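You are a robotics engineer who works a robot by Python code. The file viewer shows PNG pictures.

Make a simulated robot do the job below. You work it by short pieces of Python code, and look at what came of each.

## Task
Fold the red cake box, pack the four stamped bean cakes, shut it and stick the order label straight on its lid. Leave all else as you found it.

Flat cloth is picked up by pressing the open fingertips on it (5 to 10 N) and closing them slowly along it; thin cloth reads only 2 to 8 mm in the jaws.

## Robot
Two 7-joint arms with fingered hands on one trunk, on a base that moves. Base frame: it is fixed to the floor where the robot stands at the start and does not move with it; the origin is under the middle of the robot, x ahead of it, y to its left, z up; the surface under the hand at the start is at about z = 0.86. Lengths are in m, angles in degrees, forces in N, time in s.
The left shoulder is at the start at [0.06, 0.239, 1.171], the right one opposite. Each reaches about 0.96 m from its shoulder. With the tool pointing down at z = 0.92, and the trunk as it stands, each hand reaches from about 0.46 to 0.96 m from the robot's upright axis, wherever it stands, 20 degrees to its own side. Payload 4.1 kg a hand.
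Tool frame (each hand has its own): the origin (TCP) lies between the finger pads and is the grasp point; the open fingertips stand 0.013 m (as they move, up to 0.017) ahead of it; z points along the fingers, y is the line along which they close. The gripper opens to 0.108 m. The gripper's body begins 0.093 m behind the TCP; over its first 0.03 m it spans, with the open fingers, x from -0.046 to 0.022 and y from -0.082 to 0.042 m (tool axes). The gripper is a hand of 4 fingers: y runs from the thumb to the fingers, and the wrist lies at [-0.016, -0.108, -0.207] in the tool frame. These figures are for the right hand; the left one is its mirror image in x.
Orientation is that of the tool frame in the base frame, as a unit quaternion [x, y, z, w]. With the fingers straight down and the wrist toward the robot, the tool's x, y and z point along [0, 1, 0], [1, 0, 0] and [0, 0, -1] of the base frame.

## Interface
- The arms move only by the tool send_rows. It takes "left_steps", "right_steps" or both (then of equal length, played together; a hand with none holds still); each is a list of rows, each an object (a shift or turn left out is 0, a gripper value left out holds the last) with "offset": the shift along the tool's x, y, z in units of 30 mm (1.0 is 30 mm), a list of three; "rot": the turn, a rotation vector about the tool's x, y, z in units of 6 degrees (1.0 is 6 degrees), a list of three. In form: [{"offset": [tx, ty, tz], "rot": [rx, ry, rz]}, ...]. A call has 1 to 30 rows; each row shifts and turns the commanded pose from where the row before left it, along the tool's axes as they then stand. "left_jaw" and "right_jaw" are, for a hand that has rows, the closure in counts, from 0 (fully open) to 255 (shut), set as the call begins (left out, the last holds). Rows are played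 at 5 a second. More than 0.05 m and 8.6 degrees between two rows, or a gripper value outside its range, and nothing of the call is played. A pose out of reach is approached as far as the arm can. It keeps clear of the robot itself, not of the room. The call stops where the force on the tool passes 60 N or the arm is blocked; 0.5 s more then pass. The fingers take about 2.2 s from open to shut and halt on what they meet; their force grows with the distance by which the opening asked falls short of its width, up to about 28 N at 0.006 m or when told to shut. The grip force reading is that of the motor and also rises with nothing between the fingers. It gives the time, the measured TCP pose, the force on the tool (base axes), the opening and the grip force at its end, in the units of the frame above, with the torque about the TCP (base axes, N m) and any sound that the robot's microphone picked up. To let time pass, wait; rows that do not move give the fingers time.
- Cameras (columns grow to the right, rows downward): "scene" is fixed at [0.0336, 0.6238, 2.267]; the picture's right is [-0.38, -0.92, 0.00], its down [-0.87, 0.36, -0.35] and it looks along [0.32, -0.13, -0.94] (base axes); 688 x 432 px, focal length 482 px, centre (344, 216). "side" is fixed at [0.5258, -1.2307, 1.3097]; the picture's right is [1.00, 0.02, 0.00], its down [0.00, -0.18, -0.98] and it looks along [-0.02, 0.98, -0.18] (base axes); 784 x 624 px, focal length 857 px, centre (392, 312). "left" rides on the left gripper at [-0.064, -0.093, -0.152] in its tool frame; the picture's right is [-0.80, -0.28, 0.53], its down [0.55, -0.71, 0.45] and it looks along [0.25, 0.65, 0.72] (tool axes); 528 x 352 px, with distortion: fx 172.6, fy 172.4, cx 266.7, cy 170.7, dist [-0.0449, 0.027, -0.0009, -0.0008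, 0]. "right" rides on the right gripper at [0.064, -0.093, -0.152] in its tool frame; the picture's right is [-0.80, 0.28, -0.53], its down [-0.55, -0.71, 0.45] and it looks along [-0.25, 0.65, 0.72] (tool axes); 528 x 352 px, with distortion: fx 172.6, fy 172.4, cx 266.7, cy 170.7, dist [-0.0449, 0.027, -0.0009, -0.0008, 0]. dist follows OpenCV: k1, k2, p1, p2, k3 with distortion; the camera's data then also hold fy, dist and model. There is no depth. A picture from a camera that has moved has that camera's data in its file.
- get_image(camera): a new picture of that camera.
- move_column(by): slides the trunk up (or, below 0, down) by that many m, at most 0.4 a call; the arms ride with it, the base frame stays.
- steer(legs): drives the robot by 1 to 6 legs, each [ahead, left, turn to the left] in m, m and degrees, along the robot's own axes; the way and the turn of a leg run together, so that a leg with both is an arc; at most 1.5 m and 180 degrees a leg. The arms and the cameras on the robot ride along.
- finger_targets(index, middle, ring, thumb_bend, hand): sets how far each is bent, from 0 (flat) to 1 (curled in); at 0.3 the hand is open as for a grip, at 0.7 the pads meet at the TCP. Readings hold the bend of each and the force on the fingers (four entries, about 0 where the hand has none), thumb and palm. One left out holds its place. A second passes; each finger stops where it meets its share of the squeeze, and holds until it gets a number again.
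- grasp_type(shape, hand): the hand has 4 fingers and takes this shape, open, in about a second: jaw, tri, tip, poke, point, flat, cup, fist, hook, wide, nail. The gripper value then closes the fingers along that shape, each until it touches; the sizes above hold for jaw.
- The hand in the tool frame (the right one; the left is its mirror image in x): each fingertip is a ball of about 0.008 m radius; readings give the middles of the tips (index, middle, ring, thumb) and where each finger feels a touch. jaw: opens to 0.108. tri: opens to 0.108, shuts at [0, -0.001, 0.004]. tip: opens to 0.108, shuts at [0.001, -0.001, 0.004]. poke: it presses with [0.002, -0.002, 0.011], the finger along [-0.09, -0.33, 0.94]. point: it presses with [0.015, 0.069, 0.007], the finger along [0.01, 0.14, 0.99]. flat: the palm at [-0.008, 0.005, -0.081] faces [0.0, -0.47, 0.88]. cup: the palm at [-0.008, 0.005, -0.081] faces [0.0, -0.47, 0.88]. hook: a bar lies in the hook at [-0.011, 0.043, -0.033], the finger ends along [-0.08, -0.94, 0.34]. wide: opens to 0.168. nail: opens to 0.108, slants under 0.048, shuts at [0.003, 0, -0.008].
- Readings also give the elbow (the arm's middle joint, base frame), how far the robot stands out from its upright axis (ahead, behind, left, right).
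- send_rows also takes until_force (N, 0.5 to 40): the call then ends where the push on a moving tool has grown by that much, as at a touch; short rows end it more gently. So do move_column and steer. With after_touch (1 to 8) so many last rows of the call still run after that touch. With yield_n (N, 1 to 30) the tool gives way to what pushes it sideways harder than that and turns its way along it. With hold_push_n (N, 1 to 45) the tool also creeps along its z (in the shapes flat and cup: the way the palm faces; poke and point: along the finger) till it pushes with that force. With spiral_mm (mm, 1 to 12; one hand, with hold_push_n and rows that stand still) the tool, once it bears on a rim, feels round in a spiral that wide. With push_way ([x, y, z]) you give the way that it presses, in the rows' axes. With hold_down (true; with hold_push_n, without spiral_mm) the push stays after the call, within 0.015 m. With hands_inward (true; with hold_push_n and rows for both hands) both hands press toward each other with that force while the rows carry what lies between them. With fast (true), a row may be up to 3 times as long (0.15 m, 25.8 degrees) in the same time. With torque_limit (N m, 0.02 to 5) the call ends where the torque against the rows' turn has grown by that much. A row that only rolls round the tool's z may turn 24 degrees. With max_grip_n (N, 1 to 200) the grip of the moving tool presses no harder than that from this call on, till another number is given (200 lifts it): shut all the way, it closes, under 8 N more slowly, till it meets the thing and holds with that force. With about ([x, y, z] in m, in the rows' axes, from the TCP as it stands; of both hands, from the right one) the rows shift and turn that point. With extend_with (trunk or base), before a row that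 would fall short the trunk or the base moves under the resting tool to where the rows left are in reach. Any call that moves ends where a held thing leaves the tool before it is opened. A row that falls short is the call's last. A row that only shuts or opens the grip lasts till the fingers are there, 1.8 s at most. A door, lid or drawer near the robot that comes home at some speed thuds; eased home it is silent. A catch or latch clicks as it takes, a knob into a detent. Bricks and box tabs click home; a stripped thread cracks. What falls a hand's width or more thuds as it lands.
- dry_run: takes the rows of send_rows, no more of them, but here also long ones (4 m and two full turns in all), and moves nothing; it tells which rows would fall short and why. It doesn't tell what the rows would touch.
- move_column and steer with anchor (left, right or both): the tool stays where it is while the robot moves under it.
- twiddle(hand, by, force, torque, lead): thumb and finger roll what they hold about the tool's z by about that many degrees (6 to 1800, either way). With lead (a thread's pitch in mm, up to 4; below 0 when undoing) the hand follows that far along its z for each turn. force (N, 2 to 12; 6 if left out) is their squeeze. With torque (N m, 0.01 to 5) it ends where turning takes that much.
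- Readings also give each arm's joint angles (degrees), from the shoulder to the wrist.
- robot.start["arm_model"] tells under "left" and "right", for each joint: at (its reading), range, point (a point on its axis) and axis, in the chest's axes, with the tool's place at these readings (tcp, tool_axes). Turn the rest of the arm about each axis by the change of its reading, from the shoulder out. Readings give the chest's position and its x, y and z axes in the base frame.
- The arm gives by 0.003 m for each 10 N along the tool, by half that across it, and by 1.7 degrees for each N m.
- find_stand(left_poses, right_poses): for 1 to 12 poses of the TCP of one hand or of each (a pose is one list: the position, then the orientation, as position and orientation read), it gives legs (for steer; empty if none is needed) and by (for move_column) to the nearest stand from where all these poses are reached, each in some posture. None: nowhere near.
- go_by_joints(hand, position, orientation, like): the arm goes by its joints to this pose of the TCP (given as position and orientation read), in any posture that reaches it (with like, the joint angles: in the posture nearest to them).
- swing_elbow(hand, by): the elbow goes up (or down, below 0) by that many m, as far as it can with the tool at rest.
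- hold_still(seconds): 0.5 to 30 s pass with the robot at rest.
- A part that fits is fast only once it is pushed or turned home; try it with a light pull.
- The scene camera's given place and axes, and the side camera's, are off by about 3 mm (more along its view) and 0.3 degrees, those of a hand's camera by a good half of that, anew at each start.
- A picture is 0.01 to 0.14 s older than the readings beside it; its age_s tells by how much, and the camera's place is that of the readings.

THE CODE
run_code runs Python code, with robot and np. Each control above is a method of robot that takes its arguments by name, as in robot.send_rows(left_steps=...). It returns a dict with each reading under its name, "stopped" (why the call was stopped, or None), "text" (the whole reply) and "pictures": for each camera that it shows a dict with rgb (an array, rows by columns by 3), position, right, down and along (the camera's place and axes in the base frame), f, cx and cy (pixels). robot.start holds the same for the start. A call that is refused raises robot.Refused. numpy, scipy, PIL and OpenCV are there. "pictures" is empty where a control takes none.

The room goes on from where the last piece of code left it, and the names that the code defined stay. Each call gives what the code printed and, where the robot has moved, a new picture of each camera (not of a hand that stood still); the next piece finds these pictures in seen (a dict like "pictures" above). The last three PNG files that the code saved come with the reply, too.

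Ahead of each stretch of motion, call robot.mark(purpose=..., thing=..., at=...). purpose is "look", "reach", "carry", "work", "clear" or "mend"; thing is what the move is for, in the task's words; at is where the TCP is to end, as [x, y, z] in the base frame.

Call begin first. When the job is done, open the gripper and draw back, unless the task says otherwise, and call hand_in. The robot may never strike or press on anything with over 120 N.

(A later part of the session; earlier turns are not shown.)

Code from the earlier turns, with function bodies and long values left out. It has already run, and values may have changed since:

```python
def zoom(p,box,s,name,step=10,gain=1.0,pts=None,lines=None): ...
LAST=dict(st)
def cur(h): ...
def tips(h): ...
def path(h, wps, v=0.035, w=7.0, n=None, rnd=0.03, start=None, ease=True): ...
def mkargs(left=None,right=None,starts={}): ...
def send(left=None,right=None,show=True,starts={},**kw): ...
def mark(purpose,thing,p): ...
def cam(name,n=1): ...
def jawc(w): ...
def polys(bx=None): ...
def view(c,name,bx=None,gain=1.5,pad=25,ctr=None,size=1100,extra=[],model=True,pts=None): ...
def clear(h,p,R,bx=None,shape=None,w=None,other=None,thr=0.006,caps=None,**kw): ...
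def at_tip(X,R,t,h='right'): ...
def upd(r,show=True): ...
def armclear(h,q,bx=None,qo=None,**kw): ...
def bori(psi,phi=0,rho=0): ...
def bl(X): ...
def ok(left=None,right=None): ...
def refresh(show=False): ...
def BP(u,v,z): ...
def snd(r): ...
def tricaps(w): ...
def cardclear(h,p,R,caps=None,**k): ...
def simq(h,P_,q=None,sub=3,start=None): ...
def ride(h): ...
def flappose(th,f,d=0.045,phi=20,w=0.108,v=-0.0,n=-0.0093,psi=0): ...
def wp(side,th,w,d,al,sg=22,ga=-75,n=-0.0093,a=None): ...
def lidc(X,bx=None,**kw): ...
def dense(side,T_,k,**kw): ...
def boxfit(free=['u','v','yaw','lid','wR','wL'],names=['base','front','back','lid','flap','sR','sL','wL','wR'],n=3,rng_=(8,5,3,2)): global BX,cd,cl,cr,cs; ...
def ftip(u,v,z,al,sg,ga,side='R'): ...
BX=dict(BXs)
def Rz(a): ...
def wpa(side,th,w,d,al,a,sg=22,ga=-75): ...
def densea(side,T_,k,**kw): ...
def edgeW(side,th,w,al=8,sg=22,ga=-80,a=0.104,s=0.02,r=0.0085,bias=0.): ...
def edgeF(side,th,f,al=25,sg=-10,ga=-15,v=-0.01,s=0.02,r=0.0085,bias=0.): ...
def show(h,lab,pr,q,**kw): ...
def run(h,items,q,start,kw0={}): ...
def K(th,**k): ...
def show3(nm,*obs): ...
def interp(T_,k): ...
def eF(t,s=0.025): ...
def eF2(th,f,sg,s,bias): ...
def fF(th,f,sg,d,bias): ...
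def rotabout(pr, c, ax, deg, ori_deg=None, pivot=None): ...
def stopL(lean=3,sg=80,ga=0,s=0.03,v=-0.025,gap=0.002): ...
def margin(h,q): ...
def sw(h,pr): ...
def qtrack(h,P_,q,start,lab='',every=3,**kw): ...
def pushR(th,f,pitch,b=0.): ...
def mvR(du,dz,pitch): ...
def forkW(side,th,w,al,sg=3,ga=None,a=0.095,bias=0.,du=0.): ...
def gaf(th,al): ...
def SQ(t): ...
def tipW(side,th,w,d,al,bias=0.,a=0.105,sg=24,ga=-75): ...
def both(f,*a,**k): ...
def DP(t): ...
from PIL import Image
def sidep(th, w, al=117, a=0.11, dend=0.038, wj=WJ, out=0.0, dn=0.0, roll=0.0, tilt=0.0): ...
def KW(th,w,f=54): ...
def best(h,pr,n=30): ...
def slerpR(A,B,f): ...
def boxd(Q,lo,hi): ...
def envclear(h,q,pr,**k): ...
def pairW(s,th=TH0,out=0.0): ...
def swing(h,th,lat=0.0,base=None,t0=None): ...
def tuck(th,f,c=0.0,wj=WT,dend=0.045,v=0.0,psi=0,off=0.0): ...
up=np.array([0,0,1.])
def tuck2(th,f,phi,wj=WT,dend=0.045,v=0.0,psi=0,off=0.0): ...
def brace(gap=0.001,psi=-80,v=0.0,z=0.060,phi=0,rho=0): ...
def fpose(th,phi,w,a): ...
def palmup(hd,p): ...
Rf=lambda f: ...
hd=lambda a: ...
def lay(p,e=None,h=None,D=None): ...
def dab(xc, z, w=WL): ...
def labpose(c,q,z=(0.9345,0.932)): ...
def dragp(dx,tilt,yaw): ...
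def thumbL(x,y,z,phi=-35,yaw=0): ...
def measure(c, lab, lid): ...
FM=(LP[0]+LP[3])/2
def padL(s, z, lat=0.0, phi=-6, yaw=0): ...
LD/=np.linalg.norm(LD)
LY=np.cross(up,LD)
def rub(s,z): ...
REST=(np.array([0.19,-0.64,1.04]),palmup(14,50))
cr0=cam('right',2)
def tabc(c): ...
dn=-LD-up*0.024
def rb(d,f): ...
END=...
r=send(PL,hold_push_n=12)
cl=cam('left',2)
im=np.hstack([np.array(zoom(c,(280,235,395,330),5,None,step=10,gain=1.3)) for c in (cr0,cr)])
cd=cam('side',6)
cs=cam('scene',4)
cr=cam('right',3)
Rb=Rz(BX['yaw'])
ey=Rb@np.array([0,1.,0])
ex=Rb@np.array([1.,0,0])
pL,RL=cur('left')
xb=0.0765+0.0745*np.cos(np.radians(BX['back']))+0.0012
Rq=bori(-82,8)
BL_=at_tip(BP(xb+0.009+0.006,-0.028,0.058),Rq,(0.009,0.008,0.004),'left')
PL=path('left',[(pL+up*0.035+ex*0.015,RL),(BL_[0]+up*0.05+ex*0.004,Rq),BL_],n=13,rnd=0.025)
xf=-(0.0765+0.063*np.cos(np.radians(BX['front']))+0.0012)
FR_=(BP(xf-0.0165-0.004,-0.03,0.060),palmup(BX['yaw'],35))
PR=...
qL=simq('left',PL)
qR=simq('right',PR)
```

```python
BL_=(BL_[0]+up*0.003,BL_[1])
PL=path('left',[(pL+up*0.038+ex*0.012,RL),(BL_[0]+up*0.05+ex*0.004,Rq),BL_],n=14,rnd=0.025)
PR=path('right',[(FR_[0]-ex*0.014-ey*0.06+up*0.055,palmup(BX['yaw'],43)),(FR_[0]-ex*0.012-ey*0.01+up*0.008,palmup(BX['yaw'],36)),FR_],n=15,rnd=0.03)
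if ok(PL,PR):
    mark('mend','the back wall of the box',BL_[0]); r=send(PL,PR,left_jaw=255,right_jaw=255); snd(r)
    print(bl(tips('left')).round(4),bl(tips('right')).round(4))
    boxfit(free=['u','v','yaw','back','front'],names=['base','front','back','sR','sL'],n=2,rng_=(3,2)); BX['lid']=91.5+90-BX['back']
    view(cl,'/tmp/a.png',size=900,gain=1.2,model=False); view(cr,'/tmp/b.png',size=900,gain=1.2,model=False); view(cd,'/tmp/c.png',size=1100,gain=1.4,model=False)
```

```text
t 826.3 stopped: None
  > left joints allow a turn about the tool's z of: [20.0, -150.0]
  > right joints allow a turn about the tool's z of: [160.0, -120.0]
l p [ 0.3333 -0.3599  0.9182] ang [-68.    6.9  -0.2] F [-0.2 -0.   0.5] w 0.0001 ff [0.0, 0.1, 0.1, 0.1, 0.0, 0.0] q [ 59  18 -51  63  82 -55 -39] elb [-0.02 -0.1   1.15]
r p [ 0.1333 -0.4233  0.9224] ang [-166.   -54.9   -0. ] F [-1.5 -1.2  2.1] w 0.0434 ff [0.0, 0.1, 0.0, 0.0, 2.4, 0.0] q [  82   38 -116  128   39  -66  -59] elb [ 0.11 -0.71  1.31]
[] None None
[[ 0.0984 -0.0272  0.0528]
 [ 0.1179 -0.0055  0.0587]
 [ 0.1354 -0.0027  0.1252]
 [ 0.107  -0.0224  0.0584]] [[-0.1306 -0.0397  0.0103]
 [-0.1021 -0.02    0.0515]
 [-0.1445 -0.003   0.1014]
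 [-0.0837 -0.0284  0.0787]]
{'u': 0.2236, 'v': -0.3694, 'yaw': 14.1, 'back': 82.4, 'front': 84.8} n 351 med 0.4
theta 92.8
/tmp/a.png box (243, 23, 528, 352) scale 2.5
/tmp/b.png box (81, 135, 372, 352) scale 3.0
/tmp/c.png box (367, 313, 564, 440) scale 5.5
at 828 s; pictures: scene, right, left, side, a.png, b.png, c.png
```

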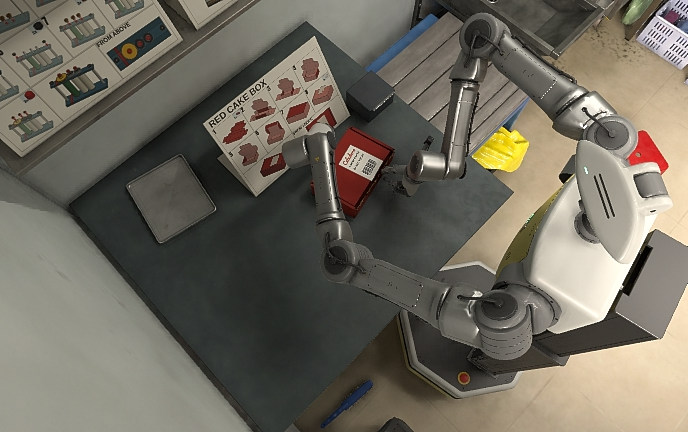

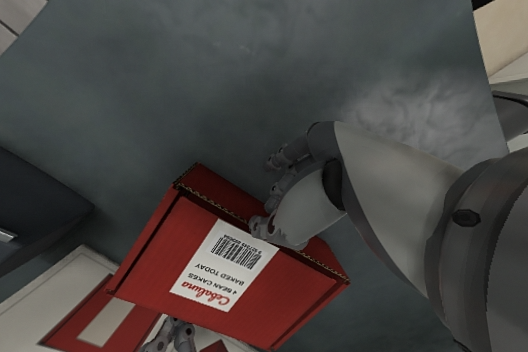

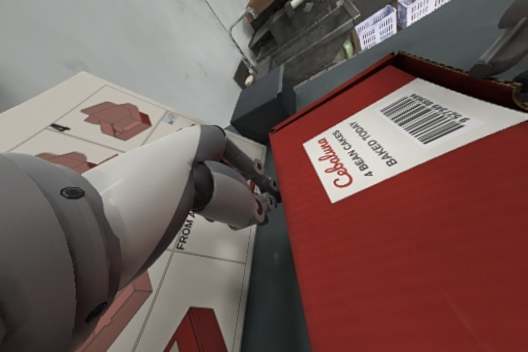

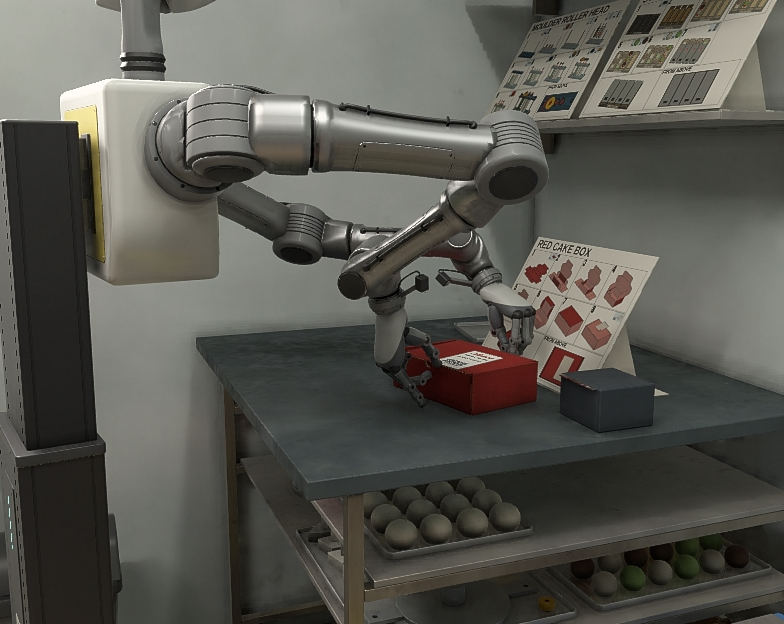

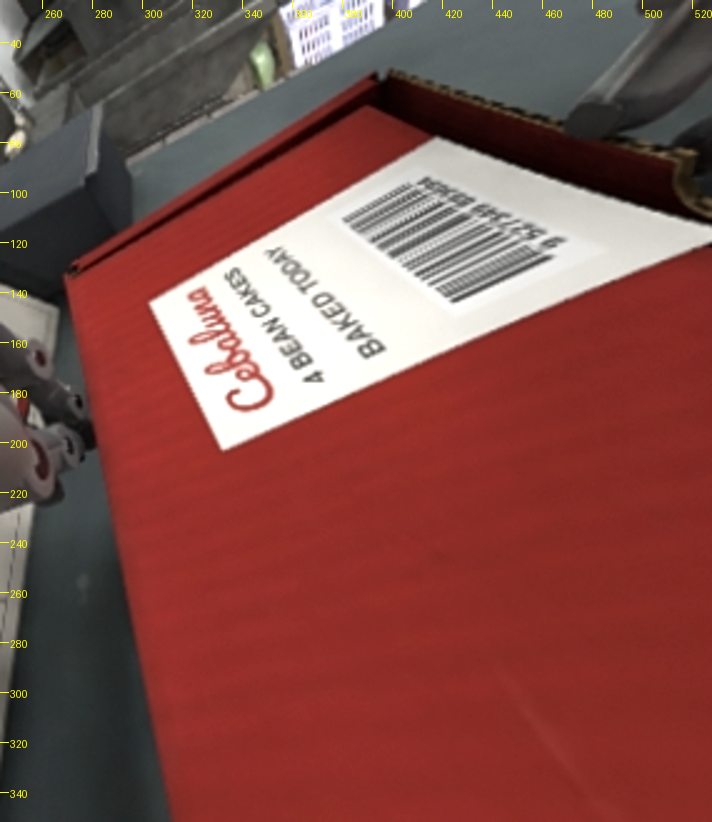

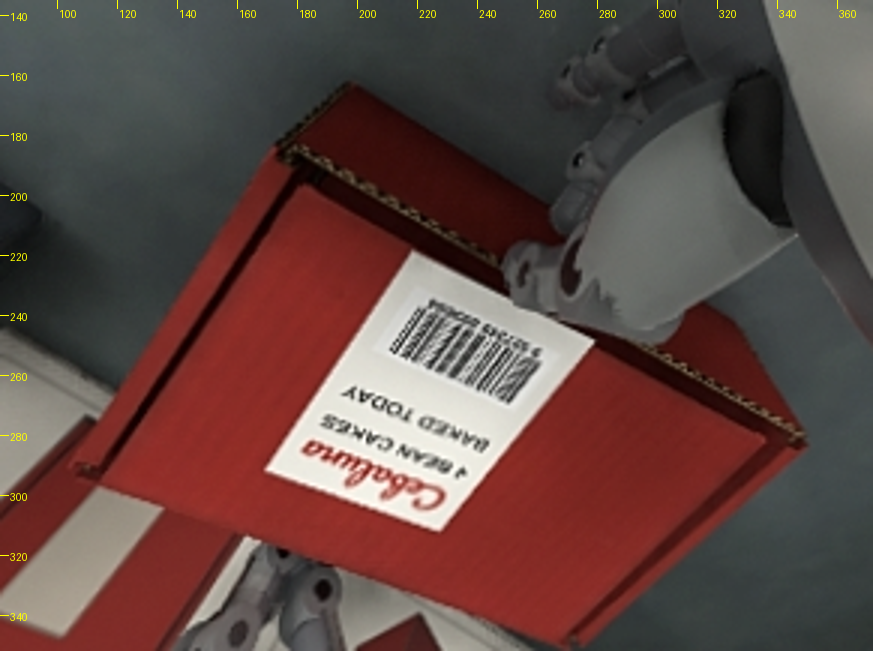

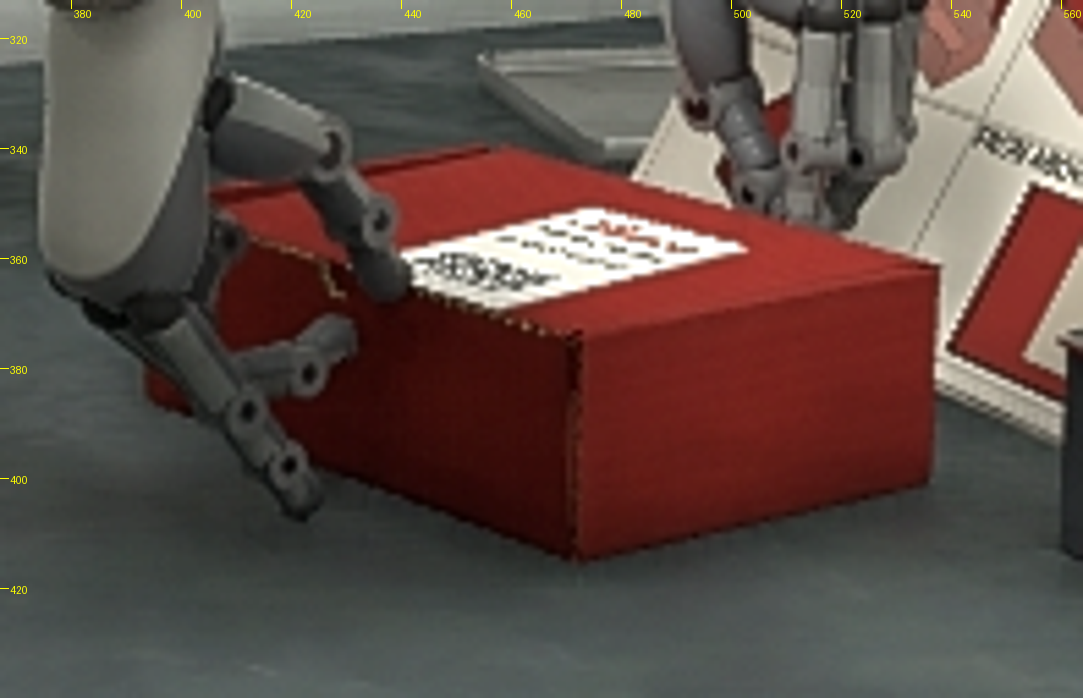

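```python
r=upd(robot.get_image(camera='side')); print(r['text'][:1500]); print(bl(tips('right')).round(4))
```

```text
t None stopped: None
  > taken
l p [ 0.3333 -0.3599  0.9182] ang [-68.    6.9  -0.2] F [-0.2 -0.   0.5] w 0.0001 ff [0.0, 0.1, 0.1, 0.1, 0.0, 0.0] q [ 59  18 -51  63  82 -55 -39] elb [-0.02 -0.1   1.15]
r p [ 0.1333 -0.4233  0.9224] ang [-166.   -54.9   -0. ] F [-1.5 -1.2  2.1] w 0.0434 ff [0.0, 0.1, 0.0, 0.0, 2.4, 0.0] q [  82   38 -116  128   39  -66  -59] elb [ 0.11 -0.71  1.31]
taken
[[-0.1312 -0.0397  0.0103]
 [-0.1029 -0.02    0.0515]
 [-0.1453 -0.0031  0.1014]
 [-0.0844 -0.0283  0.0787]]
at 830 s; pictures: none, as the robot has not moved
```

```python
r=refresh(True); print(r['text'][:1700]); print(bl(tips('right')).round(4),bl(tips('left')).round(4))
cd=cam('side',2); cr=cam('right',1); view(cr,'/tmp/b.png',size=900,gain=1.3,model=False); view(cd,'/tmp/c.png',size=1100,gain=1.4,model=False)
```

```text
t 832.7 stopped: None
l p [ 0.3336 -0.3597  0.9183] ang [-68.    6.9  -0.2] F [-0.1  0.4  0.7] w 0.0001 ff [0.1, 0.1, 0.0, 0.1, 0.0, 0.0] q [ 59  18 -51  63  82 -55 -39] elb [-0.02 -0.1   1.15]
r p [ 0.1331 -0.4222  0.924 ] ang [-165.9  -55.1   -0.1] F [-1.6 -0.8  4.2] w 0.0419 ff [0.0, 0.0, 0.1, 0.1, 5.6, 0.0] q [  82   38 -116  128   39  -66  -59] elb [ 0.11 -0.71  1.31]
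time_s: 832.7
left_position: [0.7301, 0.403, 0.9183]
left_orientation: [0.925, 0.376, 0.021, 0.056]
left_wrist_force: [-0.2, 0.3, 0.7]
left_mean force: [-0.03, -0.02, -0.11]
left_wrist_torque: [-0.02, -0.02, -0.01]
left_width: 0.0001
left_gripper_force: 28.3
left_shape: tri
left_bend: [0.67, 0.76, 1.0, 0.77]
left_finger forces: [0.1, 0.1, 0.0, 0.1, 0.0, 0.0]
left_fingertips: [[-0.0121, 0.0069, 0.0047], [0.0101, -0.0111, -0.0035], [0.0276, -0.0036, -0.0696], [-0.0029, 0.004, -0.0013]]
left_joint angles: [59.3, 17.7, -51.2, 62.8, 82.0, -55.0, -39.3]
left_elbow: [0.2999, 0.512, 1.1512]
right_position: [0.5681, 0.2693, 0.924]
right_orientation: [0.791, -0.401, 0.208, -0.413]
right_wrist_force: [-1.2, -1.4, 4.2]
right_mean force: [-1.13, -0.91, 4.4]
right_wrist_torque: [0.05, -0.05, 0.01]
right_width: 0.0419
right_gripper_force: 5.1
right_shape: tri
right_bend: [0.32, 0.71, 0.99, 0.6]
right_finger forces: [0.0, 0.0, 0.1, 0.1, 5.6, 0.0]
right_fingertips: [[0.0089, 0.0561, 0.0053], [-0.0102, 0.0061, 0.003], [-0.027, -0.0058, -0.0646], [-0.001, -0.02, 0.0034]]
right_touch: [-, -, -, [-0.0037, -0.0209, 0.0093]]
right_joint angles: [81.9, 38.5, -115.6, 128.5, 39.0, -65.6, -59.2]
right_elbow: [0.6571, -0.0058, 1.3066]
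trunk travel left (down, up): [-0.825, 0.115]
robot x, y, heading: [0.0863, 0.0549, 32.0]
stands out: [0.784, 0.289, 0.352, 0.439]
chest position: [0.0898, 0.0562, 1.318]
chest axes: [[0.845, 0.5348, -0.0041], [-0.5348, 0.845, 0.0003], [0.0036, 0.0019, 1.0]]
[[-0.1285 -0.038   0.0133]
 [-0.1018 -0.019   0.0557]
 [-0.1504 -0.0023  0.1042]
 [-0.0865 -0.0283  0.0769]] [[ 0.098  -0.0264  0.0529]
 [ 0.1174 -0.0047  0.0588]
 [ 0.1349 -0.0018  0.1253]
 [ 0.1067 -0.0216  0.0585]]
/tmp/b.png box (81, 135, 372, 352) scale 3.0
/tmp/c.png box (367, 313, 564, 440) scale 5.5
at 834 s; pictures: scene, side, b.png, c.png
```

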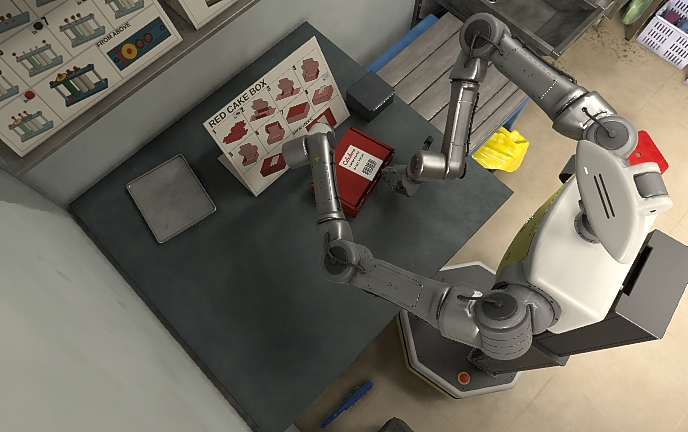

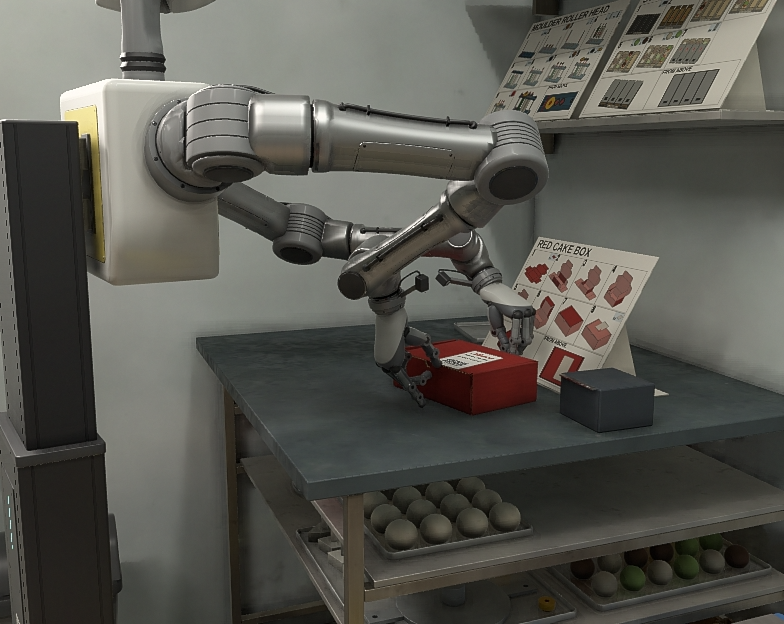

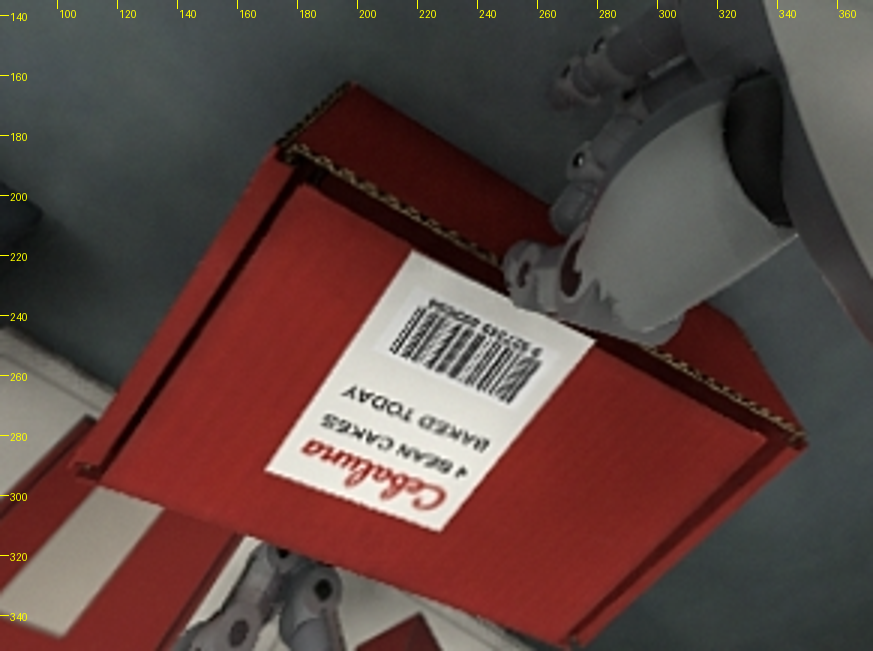

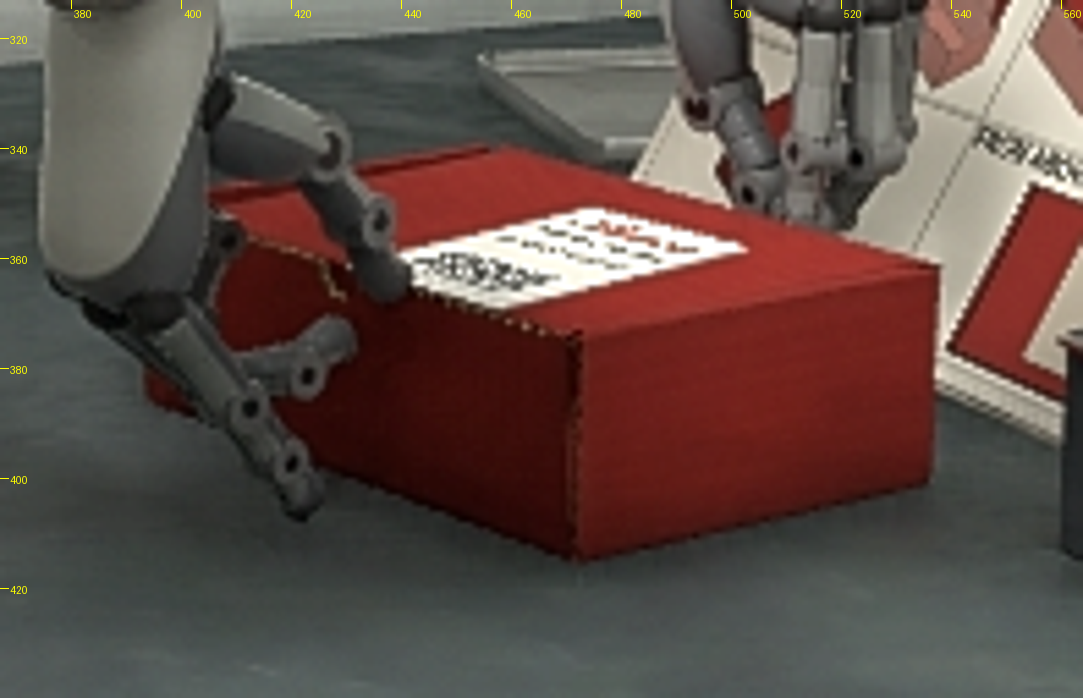

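```python
pR,RR=cur('right')
PR=[(pR-ex*a+up*b,RR) for a,b in [(0.005,0.003),(0.010,0.003),(0.012,0.001)]]
mark('mend','the front wall of the box',PR[-1][0])
a=mkargs(None,PR); a['right_steps']+=[{}]*3
r=upd(robot.send_rows(**a,right_jaw=jawc(0.006),max_grip_n=200)); print(LAST['right_fingertips'],LAST['right_bend']); print(bl(tips('right')).round(4))
cd=cam('side',2); view(cd,'/tmp/c.png',size=1100,gain=1.4,model=False)
```

```text
t 835.6 stopped: None
  > right joints allow a turn about the tool's z of: [160.0, -120.0]
l p [ 0.3339 -0.3597  0.918 ] ang [-68.    6.9  -0.2] F [-0.1  1.2 -0.4] w 0.0001 ff [0.0, 0.0, 0.0, 0.0, 0.1, 0.0] q [ 59  18 -51  63  82 -55 -39] elb [-0.02 -0.1   1.15]
r p [ 0.1224 -0.4265  0.9234] ang [-165.9  -54.7   -0. ] F [0.3 0.5 0.3] w 0.0193 ff [0.1, 0.0, 0.1, 0.0, 0.0, 0.0] q [  81   38 -116  130   38  -67  -58] elb [ 0.11 -0.72  1.31]
[[0.0094, 0.0345, 0.0045], [-0.0104, 0.0093, 0.0039], [-0.0276, -0.0087, -0.06], [0.0001, -0.0119, 0.0027]] [0.49, 0.68, 0.95, 0.68]
[[-0.1283 -0.0402  0.031 ]
 [-0.1143 -0.0204  0.052 ]
 [-0.156  -0.0033  0.1036]
 [-0.103  -0.0309  0.0699]]
/tmp/c.png box (367, 313, 564, 440) scale 5.5
at 836 s; pictures: scene, right, side, c.png
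```

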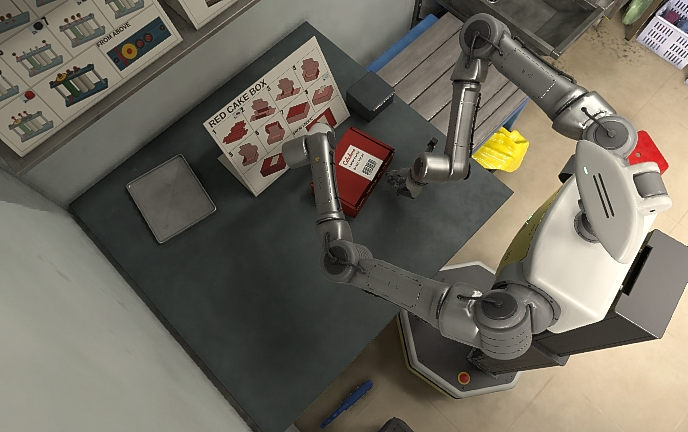

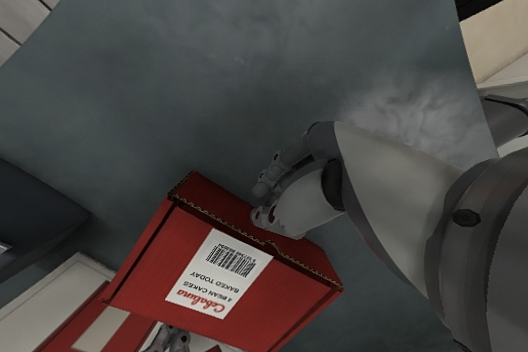

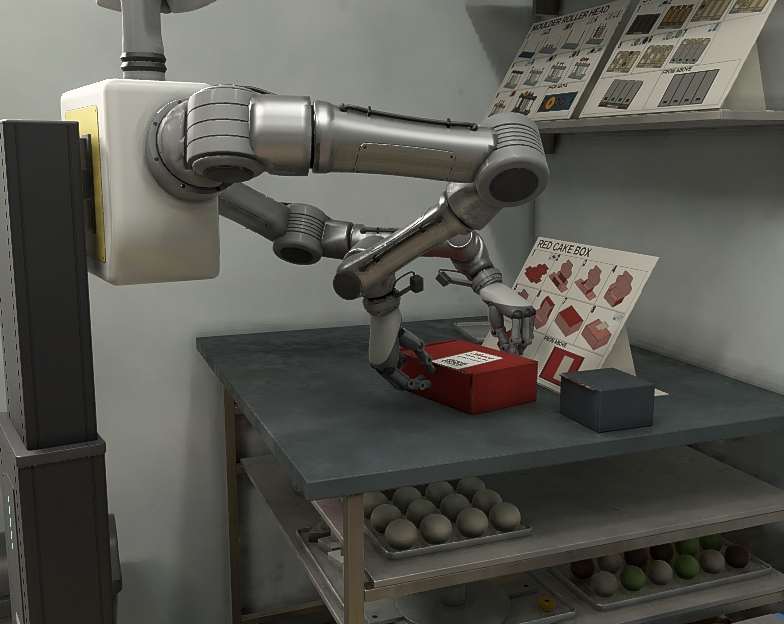

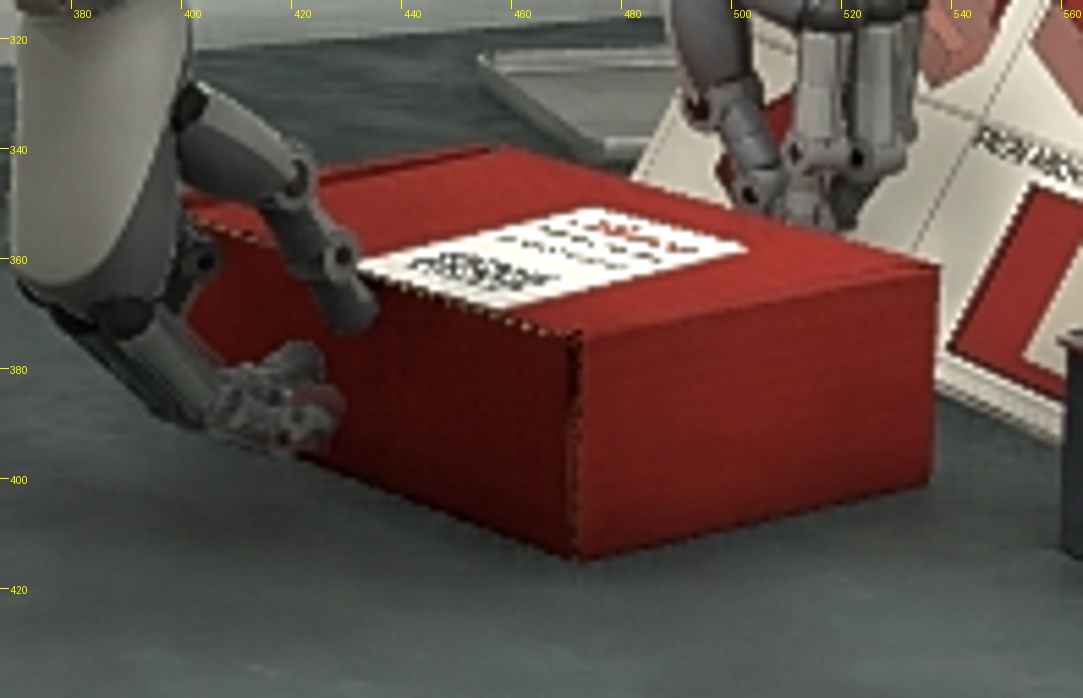

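```python
pR,RR=cur('right'); pL,RL=cur('left')
PR=[(pR+ex*a+up*b,RR) for a,b in [(0.002,0.0005),(0.006,0.001),(0.011,0.002),(0.015,0.002),(0.017,0.002)]]
PL=[(pL-ex*a,RL) for a in (0.001,0.002)]
mark('mend','the back wall of the box',pL-ex*0.013); r=send(PL,PR,right_jaw=255); print(bl(tips('right')).round(4),LAST['right_fingertips'])
if np.linalg.norm(LAST['right_wrist_force'])<8:
    pL,RL=cur('left'); PL=[(pL-ex*0.003*k,RL) for k in range(1,9)]
    r=send(PL,None,until_force=10); snd(r); print(bl(tips('left')).round(4),bl(tips('right')).round(4))
BX.update(back=87,front=88); BX['lid']=94.5
boxfit(free=['u','v','yaw','back','front'],names=['base','front','back','sR','sL'],n=1,rng_=(4,3,2)); BX['lid']=91.5+90-BX['back']
view(cl,'/tmp/a.png',size=900,gain=1.2,model=False); view(cr,'/tmp/b.png',size=900,gain=1.2,model=False); view(cd,'/tmp/c.png',size=1100,gain=1.4,model=False)
```

```text
t 838.2 stopped: None
  > left joints allow a turn about the tool's z of: [20.0, -150.0]
  > right joints allow a turn about the tool's z of: [160.0, -120.0]
l p [ 0.3313 -0.3602  0.9181] ang [-68.    6.9  -0.2] F [-0.3 -1.4  0.4] w 0.0001 ff [0.0, 0.0, 0.1, 0.0, 0.1, 0.0] q [ 59  18 -51  64  82 -55 -39] elb [-0.02 -0.1   1.15]
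r p [ 0.1384 -0.4229  0.9236] ang [-165.9  -54.7   -0. ] F [ 1.  -0.4  0.4] w 0.0001 ff [0.1, 0.0, 0.0, 0.0, 0.0, 0.0] q [  82   39 -115  128   40  -65  -60] elb [ 0.11 -0.71  1.31]
[[-0.0979 -0.0329  0.0494]
 [-0.0931 -0.0207  0.0731]
 [-0.1495 -0.0047  0.1066]
 [-0.0977 -0.0352  0.0591]] [[0.0017, 0.0115, 0.0055], [-0.0105, -0.0106, -0.0043], [-0.0266, -0.0053, -0.0697], [0.004, 0.0035, 0.0]]
t 840.5 stopped: None
  > left joints allow a turn about the tool's z of: [30.0, -130.0]
l p [ 0.3106 -0.3632  0.9181] ang [-67.8   7.1  -0.2] F [4.1 0.7 1.2] w 0.0001 ff [4.3, 0.0, 0.1, 0.1, 0.0, 0.0] q [ 56  20 -52  72  78 -54 -33] elb [-0.03 -0.08  1.14]
r p [ 0.1359 -0.4224  0.9257] ang [-165.6  -54.8   -0.1] F [-3.4  1.   2.1] w 0.0001 ff [0.0, 4.5, 0.0, 0.1, 0.1, 0.1] q [  82   39 -115  128   40  -65  -60] elb [ 0.12 -0.71  1.31]
[] None None
[[ 0.0764 -0.0247  0.0521]
 [ 0.0942 -0.0024  0.0586]
 [ 0.1116  0.0009  0.125 ]
 [ 0.0835 -0.0193  0.0583]] [[-0.098  -0.0386  0.0515]
 [-0.0948 -0.0197  0.0777]
 [-0.1533 -0.0033  0.1076]
 [-0.1027 -0.0333  0.0601]]
{'u': 0.2125, 'v': -0.3703, 'yaw': 13.2, 'back': 86.6, 'front': 92.0} n 448 med 0.48
theta 91.1
/tmp/a.png box (239, 33, 528, 352) scale 3.0
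/tmp/b.png box (88, 126, 379, 352) scale 3.0
/tmp/c.png box (363, 314, 557, 441) scale 5.5
at 842 s; pictures: scene, right, left, side, a.png, b.png, c.png
```

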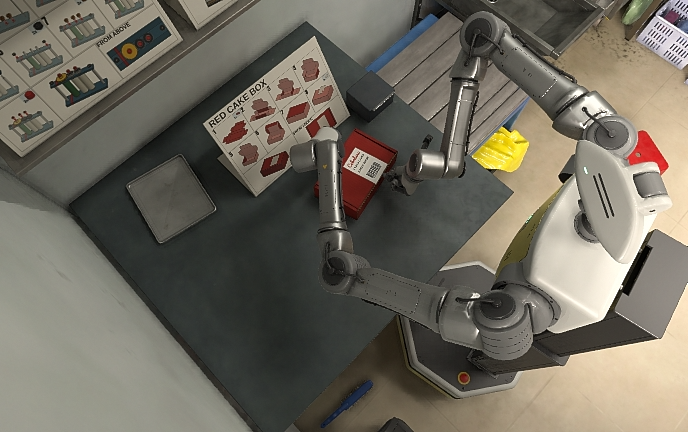

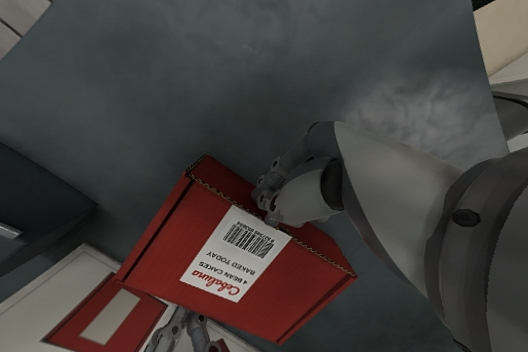

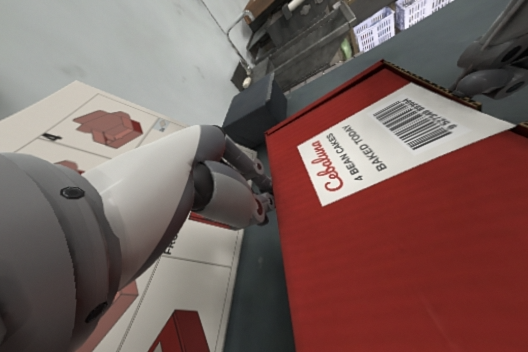

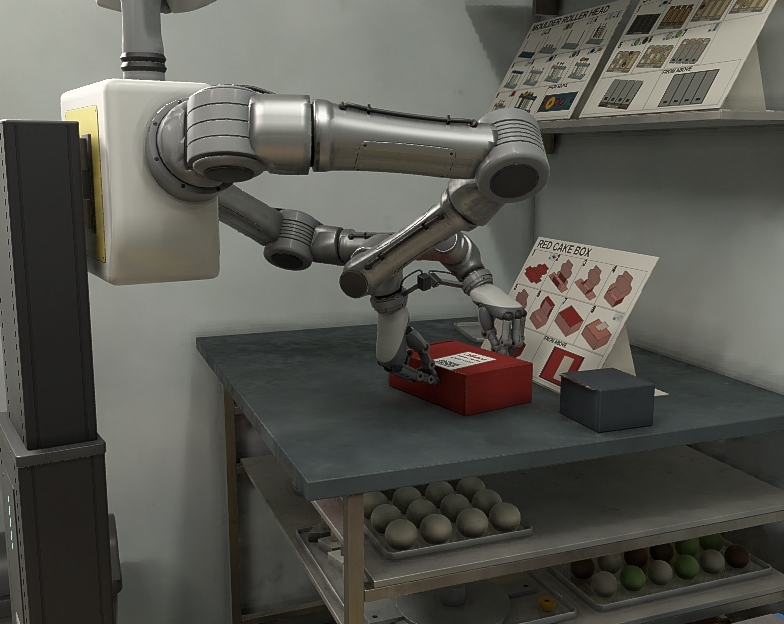

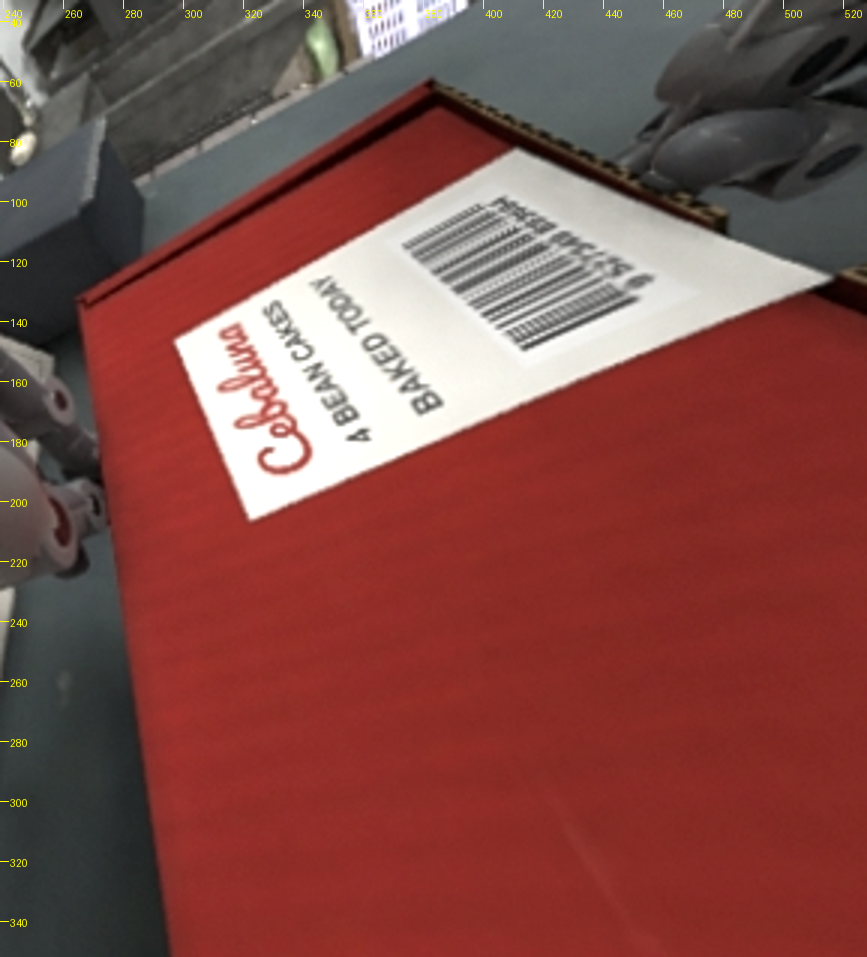

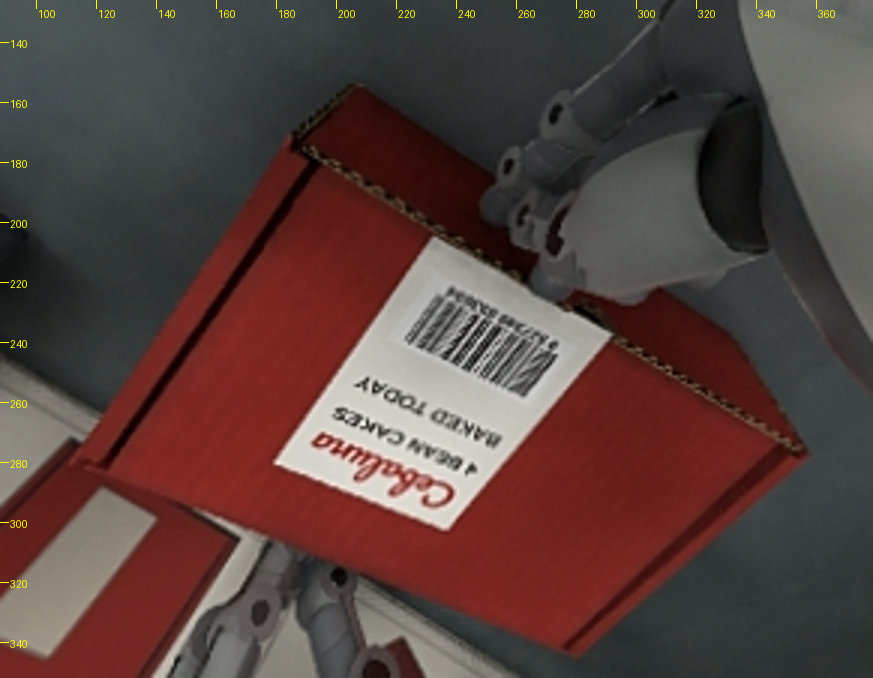

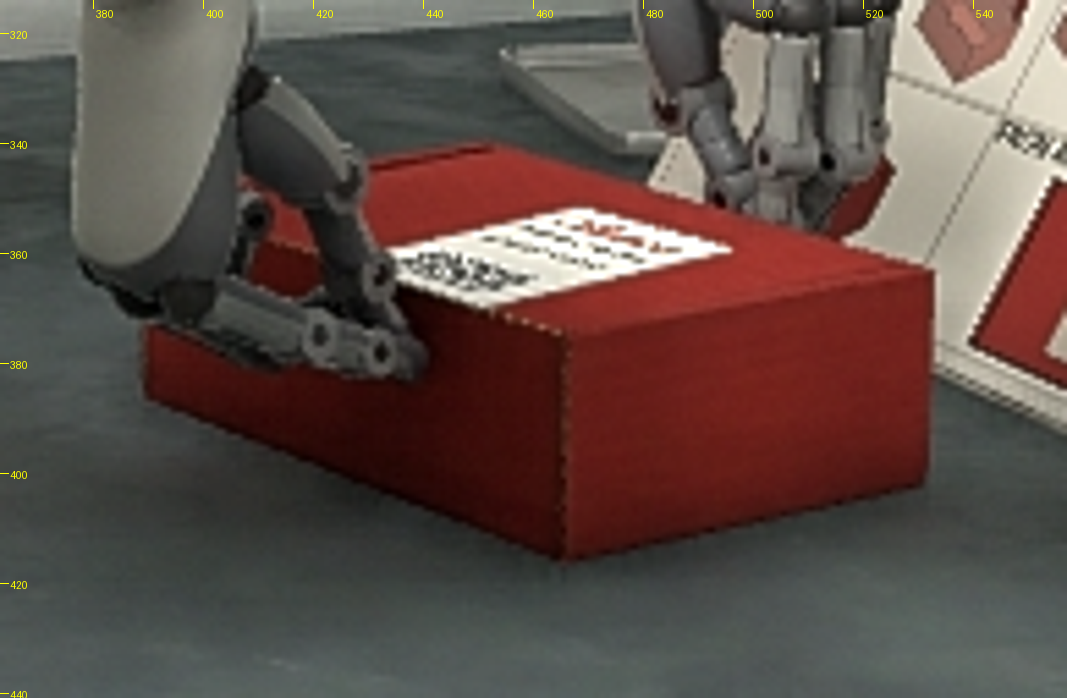

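```python
print(cur('left')); print(cur('right'))
print(ex, ey, up)
print(tips('left')); print(tips('right'))
print(REST, END)
```

```text
(array([ 0.3106, -0.3632,  0.9181]), array([[ 0.9262,  0.3745,  0.0439],
       [ 0.377 , -0.9189, -0.1158],
       [-0.0031,  0.1238, -0.9923]]))
(array([ 0.1359, -0.4224,  0.9257]), array([[ 0.2489, -0.558 ,  0.7916],
       [-0.9685, -0.1417,  0.2047],
       [-0.0021, -0.8176, -0.5757]]))
[0.9692 0.2464 0.    ] [-0.2464  0.9692  0.    ] [0. 0. 1.]
[[ 0.3037 -0.3747  0.9137]
 [ 0.3156 -0.3488  0.9202]
 [ 0.3317 -0.3414  0.9866]
 [ 0.3093 -0.3678  0.9199]]
[[ 0.138  -0.4306  0.9131]
 [ 0.1364 -0.4116  0.9393]
 [ 0.0758 -0.4099  0.9692]
 [ 0.1322 -0.4267  0.9217]]
(array([ 0.19, -0.64,  1.04]), array([[ 0.2419, -0.7433,  0.6237],
       [-0.9703, -0.1853,  0.1555],
       [-0.    , -0.6428, -0.766 ]])) (array([ 0.17, -0.12,  1.09]), array([[ 0.9063,  0.4185,  0.0588],
       [ 0.4226, -0.8975, -0.1261],
       [ 0.    ,  0.1392, -0.9903]]))
at 842 s; pictures: none, as the robot has not moved
```

```python
pl,Rl=cur('left'); pr,Rr=cur('right')
L1=(pl+0.012*ex+0.004*up,Rl); L2=(pl+0.014*ex+0.075*up,slerpR(Rl,END[1],0.25) if 'slerpR' in globals() else Rl)
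R1=(pr-0.018*ex+0.003*up,Rr); R2=(pr-0.020*ex-0.05*ey+0.06*up,palmup(14,43))
n=7
pL=path('left',[L1,L2],v=0.018,n=n,rnd=0.008); pR=path('right',[R1,R2],v=0.018,n=n,rnd=0.008)
for a,b in zip(pL,pR):
    print(a[0],b[0])
    print('   L',clear('left',*a,caps=tricaps(0.0),other=b))
    print('   R',clear('right',*b,caps=tricaps(0.0),other=a))
print(ok(pL,pR))
pL2=path('left',[END],v=0.04,n=9,start=L2); pR2=path('right',[REST],v=0.04,n=9,start=R2)
for i,(a,b) in enumerate(zip(pL2,pR2)):
    w=min(0.108,0.108*(i+1)*0.2/2.2+0.02)
    print(a[0],b[0],round(w,3))
    print('   L',clear('left',*a,caps=tricaps(w),other=b))
    print('   R',clear('right',*b,caps=tricaps(w),other=a))
print(ok(pL+pL2,pR+pR2))
```

```text
[ 0.317  -0.3616  0.9203] [ 0.1284 -0.4243  0.927 ]
   L i2-back 6, i2-lid 6, | other cam-t2 165
   R t3-front 5, | other t2-cam 165
[ 0.3224 -0.3602  0.9304] [ 0.1194 -0.4303  0.9328]
   L | other cam-t2 179
   R | other t2-cam 179
[ 0.3228 -0.3601  0.9443] [ 0.1213 -0.4404  0.9445]
   L | other cam-flange 185
   R | other flange-cam 185
[ 0.3232 -0.36    0.9582] [ 0.1235 -0.4505  0.9562]
   L | other i2-t3 186
   R | other t3-i2 186
[ 0.3236 -0.3599  0.9722] [ 0.1256 -0.4606  0.968 ]
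   L | other i2-t3 188
   R | other t3-i2 188
[ 0.324  -0.3598  0.9861] [ 0.1278 -0.4707  0.9798]
   L | other cam-flange 191
   R | other flange-cam 191
[ 0.3241 -0.3597  0.9931] [ 0.1288 -0.4758  0.9857]
   L | other cam-flange 192
   R | other flange-cam 192
True
[ 0.3145 -0.3448  0.9992] [ 0.1327 -0.4861  0.9891] 0.03
   L | other i1-t2 192
   R | other t3-i1 182
[ 0.2952 -0.3148  1.0113] [ 0.1403 -0.5066  0.9959] 0.04
   L | other i1-t2 201
   R | other t3-i1 191
[ 0.276  -0.2848  1.0234] [ 0.1479 -0.5271  1.0027] 0.049
   L | other i2-t2 222
   R | other t3-i1 215
[ 0.2567 -0.2549  1.0355] [ 0.1556 -0.5476  1.0095] 0.059
   L | other i2-t2 252
   R | other t3-i1 249
[ 0.2374 -0.2249  1.0476] [ 0.1632 -0.5682  1.0162] 0.069
   L | other i3-r2 284
   R | other t3-i1 290
[ 0.2182 -0.1949  1.0597] [ 0.1709 -0.5887  1.023 ] 0.079
   L | other i3-r2 320
   R | other palm-i1 331
[ 0.1989 -0.165   1.0718] [ 0.1785 -0.6092  1.0298] 0.089
   L | other i3-r2 359
   R | other palm-i1 372
[ 0.1796 -0.135   1.0839] [ 0.1862 -0.6297  1.0366] 0.099
   L | other i3-palm 400
   R | other palm-i1 417
[ 0.17 -0.12  1.09] [ 0.19 -0.64  1.04] 0.108
   L | other i3-palm 419
   R | other palm-i1 441
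True
at 844 s; pictures: scene, side
```

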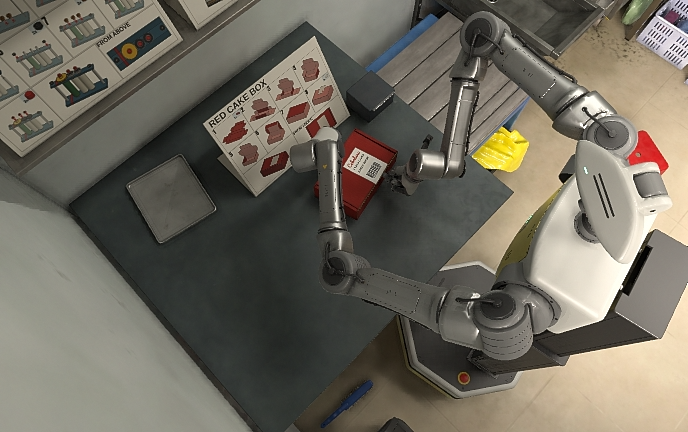

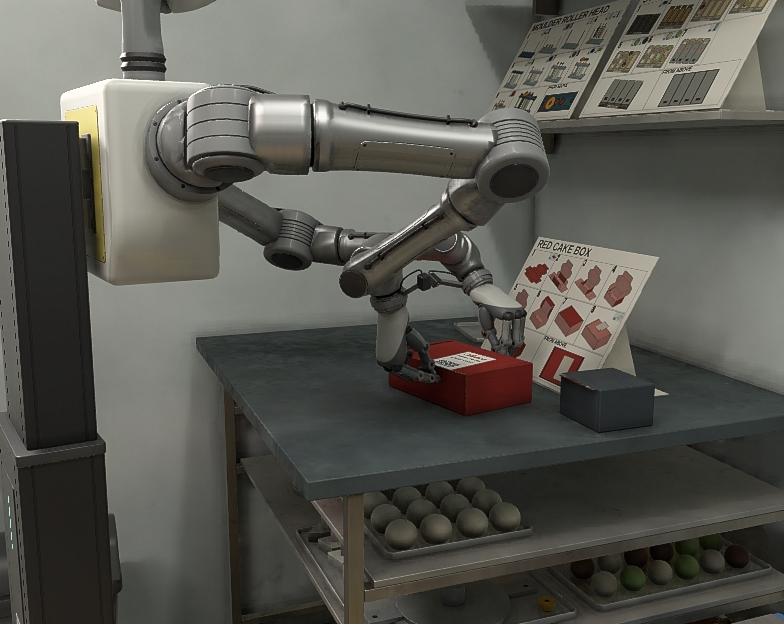

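```python
PL=pL+pL2; PR=pR+pR2
qL=simq('left',PL); qR=simq('right',PR)
for i,(a,b,ql,qr) in enumerate(zip(PL,PR,qL,qR)):
    w=0.0 if i<7 else min(0.108,0.108*(i-6)*0.2/2.2+0.02)
    print(i,cardclear('left',*a,caps=tricaps(w)),'|',armclear('left',ql[0],qo=qr[0]),'|',envclear('right',qr[0],b,caps=tricaps(w)),'| sw',round(sw('right',b),3))
```

```text
0 card r1 70 | arm: table 202 box 127(back) other 162 wall 367 | disp arm 307 hand 191, table arm 210 hand 44 | sw 0.407
1 card r1 70 | arm: table 212 box 138(back) other 174 wall 368 | disp arm 315 hand 196, table arm 218 hand 50 | sw 0.396
2 card r1 77 | arm: table 224 box 152(back) other 177 wall 364 | disp arm 315 hand 189, table arm 233 hand 63 | sw 0.393
3 card r1 83 | arm: table 229 box 166(back) other 178 wall 360 | disp arm 316 hand 183, table arm 249 hand 77 | sw 0.391
4 card r1 90 | arm: table 235 box 179(back) other 177 wall 356 | disp arm 317 hand 178, table arm 265 hand 89 | sw 0.39
5 card r1 96 | arm: table 240 box 193(back) other 177 wall 353 | disp arm 319 hand 174, table arm 281 hand 101 | sw 0.39
6 card r1 99 | arm: table 243 box 200(back) other 177 wall 351 | disp arm 321 hand 173, table arm 289 hand 107 | sw 0.39
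7 card r1 111 | arm: table 242 box 207(back) other 186 wall 333 | disp arm 318 hand 165, table arm 293 hand 102 | sw 0.39
8 card m3 132 | arm: table 241 box 223(back) other 213 wall 299 | disp arm 314 hand 154, table arm 302 hand 105 | sw 0.39
9 card m3 154 | arm: table 243 box 243(sL) other 248 wall 269 | disp arm 312 hand 146, table arm 310 hand 109 | sw 0.392
10 card m3 175 | arm: table 247 box 266(sL) other 290 wall 241 | disp arm 311 hand 141, table arm 319 hand 112 | sw 0.396
11 card m3 196 | arm: table 253 box 292(tL) other 335 wall 215 | disp arm 312 hand 139, table arm 328 hand 116 | sw 0.401
12 card m3 217 | arm: table 260 box 319(tL) other 349 wall 191 | disp arm 313 hand 139, table arm 337 hand 120 | sw 0.407
13 card m3 239 | arm: table 269 box 347(sL) other 349 wall 170 | disp arm 314 hand 140, table arm 345 hand 124 | sw 0.414
14 card m3 260 | arm: table 280 box 375(tL) other 349 wall 150 | disp arm 316 hand 143, table arm 354 hand 128 | sw 0.423
15 card m3 270 | arm: table 286 box 390(tL) other 349 wall 142 | disp arm 317 hand 145, table arm 359 hand 129 | sw 0.428
at 844 s; pictures: none, as the robot has not moved
```

```python
mark('clear','red cake box',REST[0])
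if ok(pL,pR):
    r=send(pL,pR)
    if not r.get('stopped') if isinstance(r,dict) else True:
        pL2=path('left',[END],v=0.04,n=10); pR2=path('right',[REST],v=0.04,n=10)
        r=send(pL2,pR2,left_jaw=0,right_jaw=0)
print(cur('left')[0],cur('right')[0])
```

```text
t 846.6 stopped: None
  > left joints allow a turn about the tool's z of: [40.0, -170.0]
  > right joints allow a turn about the tool's z of: [180.0, -130.0]
l p [ 0.3217 -0.3616  0.9934] ang [-67.6   6.9  -0.2] F [ 0.3 -0.4  0.4] w 0.0001 ff [0.0, 0.0, 0.1, 0.1, 0.1, 0.0] q [ 61  23 -51  75  80 -58 -28] elb [-0.02 -0.07  1.17]
r p [ 0.1303 -0.4771  0.984 ] ang [-166.5  -47.1   -0. ] F [-0.3  0.3  0. ] w 0.0001 ff [0.1, 0.0, 0.0, 0.1, 0.1, 0.1] q [  92   50 -115  137   55  -60  -68] elb [ 0.1  -0.77  1.39]
t 850.0 stopped: None
  > left joints allow a turn about the tool's z of: [160.0, -170.0]
  > right joints allow a turn about the tool's z of: [80.0, -130.0]
l p [ 0.1693 -0.1197  1.086 ] ang [-64.9   8.3  -0.4] F [ 0.4 -0.6 -0.3] w 0.1053 ff [0.0, 0.0, 0.0, 0.0, 0.0, 0.1] q [ 44  61 -34 110  98 -64 -28] elb [-0.19  0.14  1.22]
r p [ 0.1881 -0.6402  1.0433] ang [-165.7  -39.9    0.3] F [ 0.6  0.5 -0.1] w 0.1047 ff [0.1, 0.0, 0.1, 0.0, 0.0, 0.0] q [ 103   75 -122  134   81  -53 -108] elb [ 0.01 -0.89  1.47]
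[ 0.1693 -0.1197  1.086 ] [ 0.1881 -0.6402  1.0433]
at 850 s; pictures: scene, right, left, side
```

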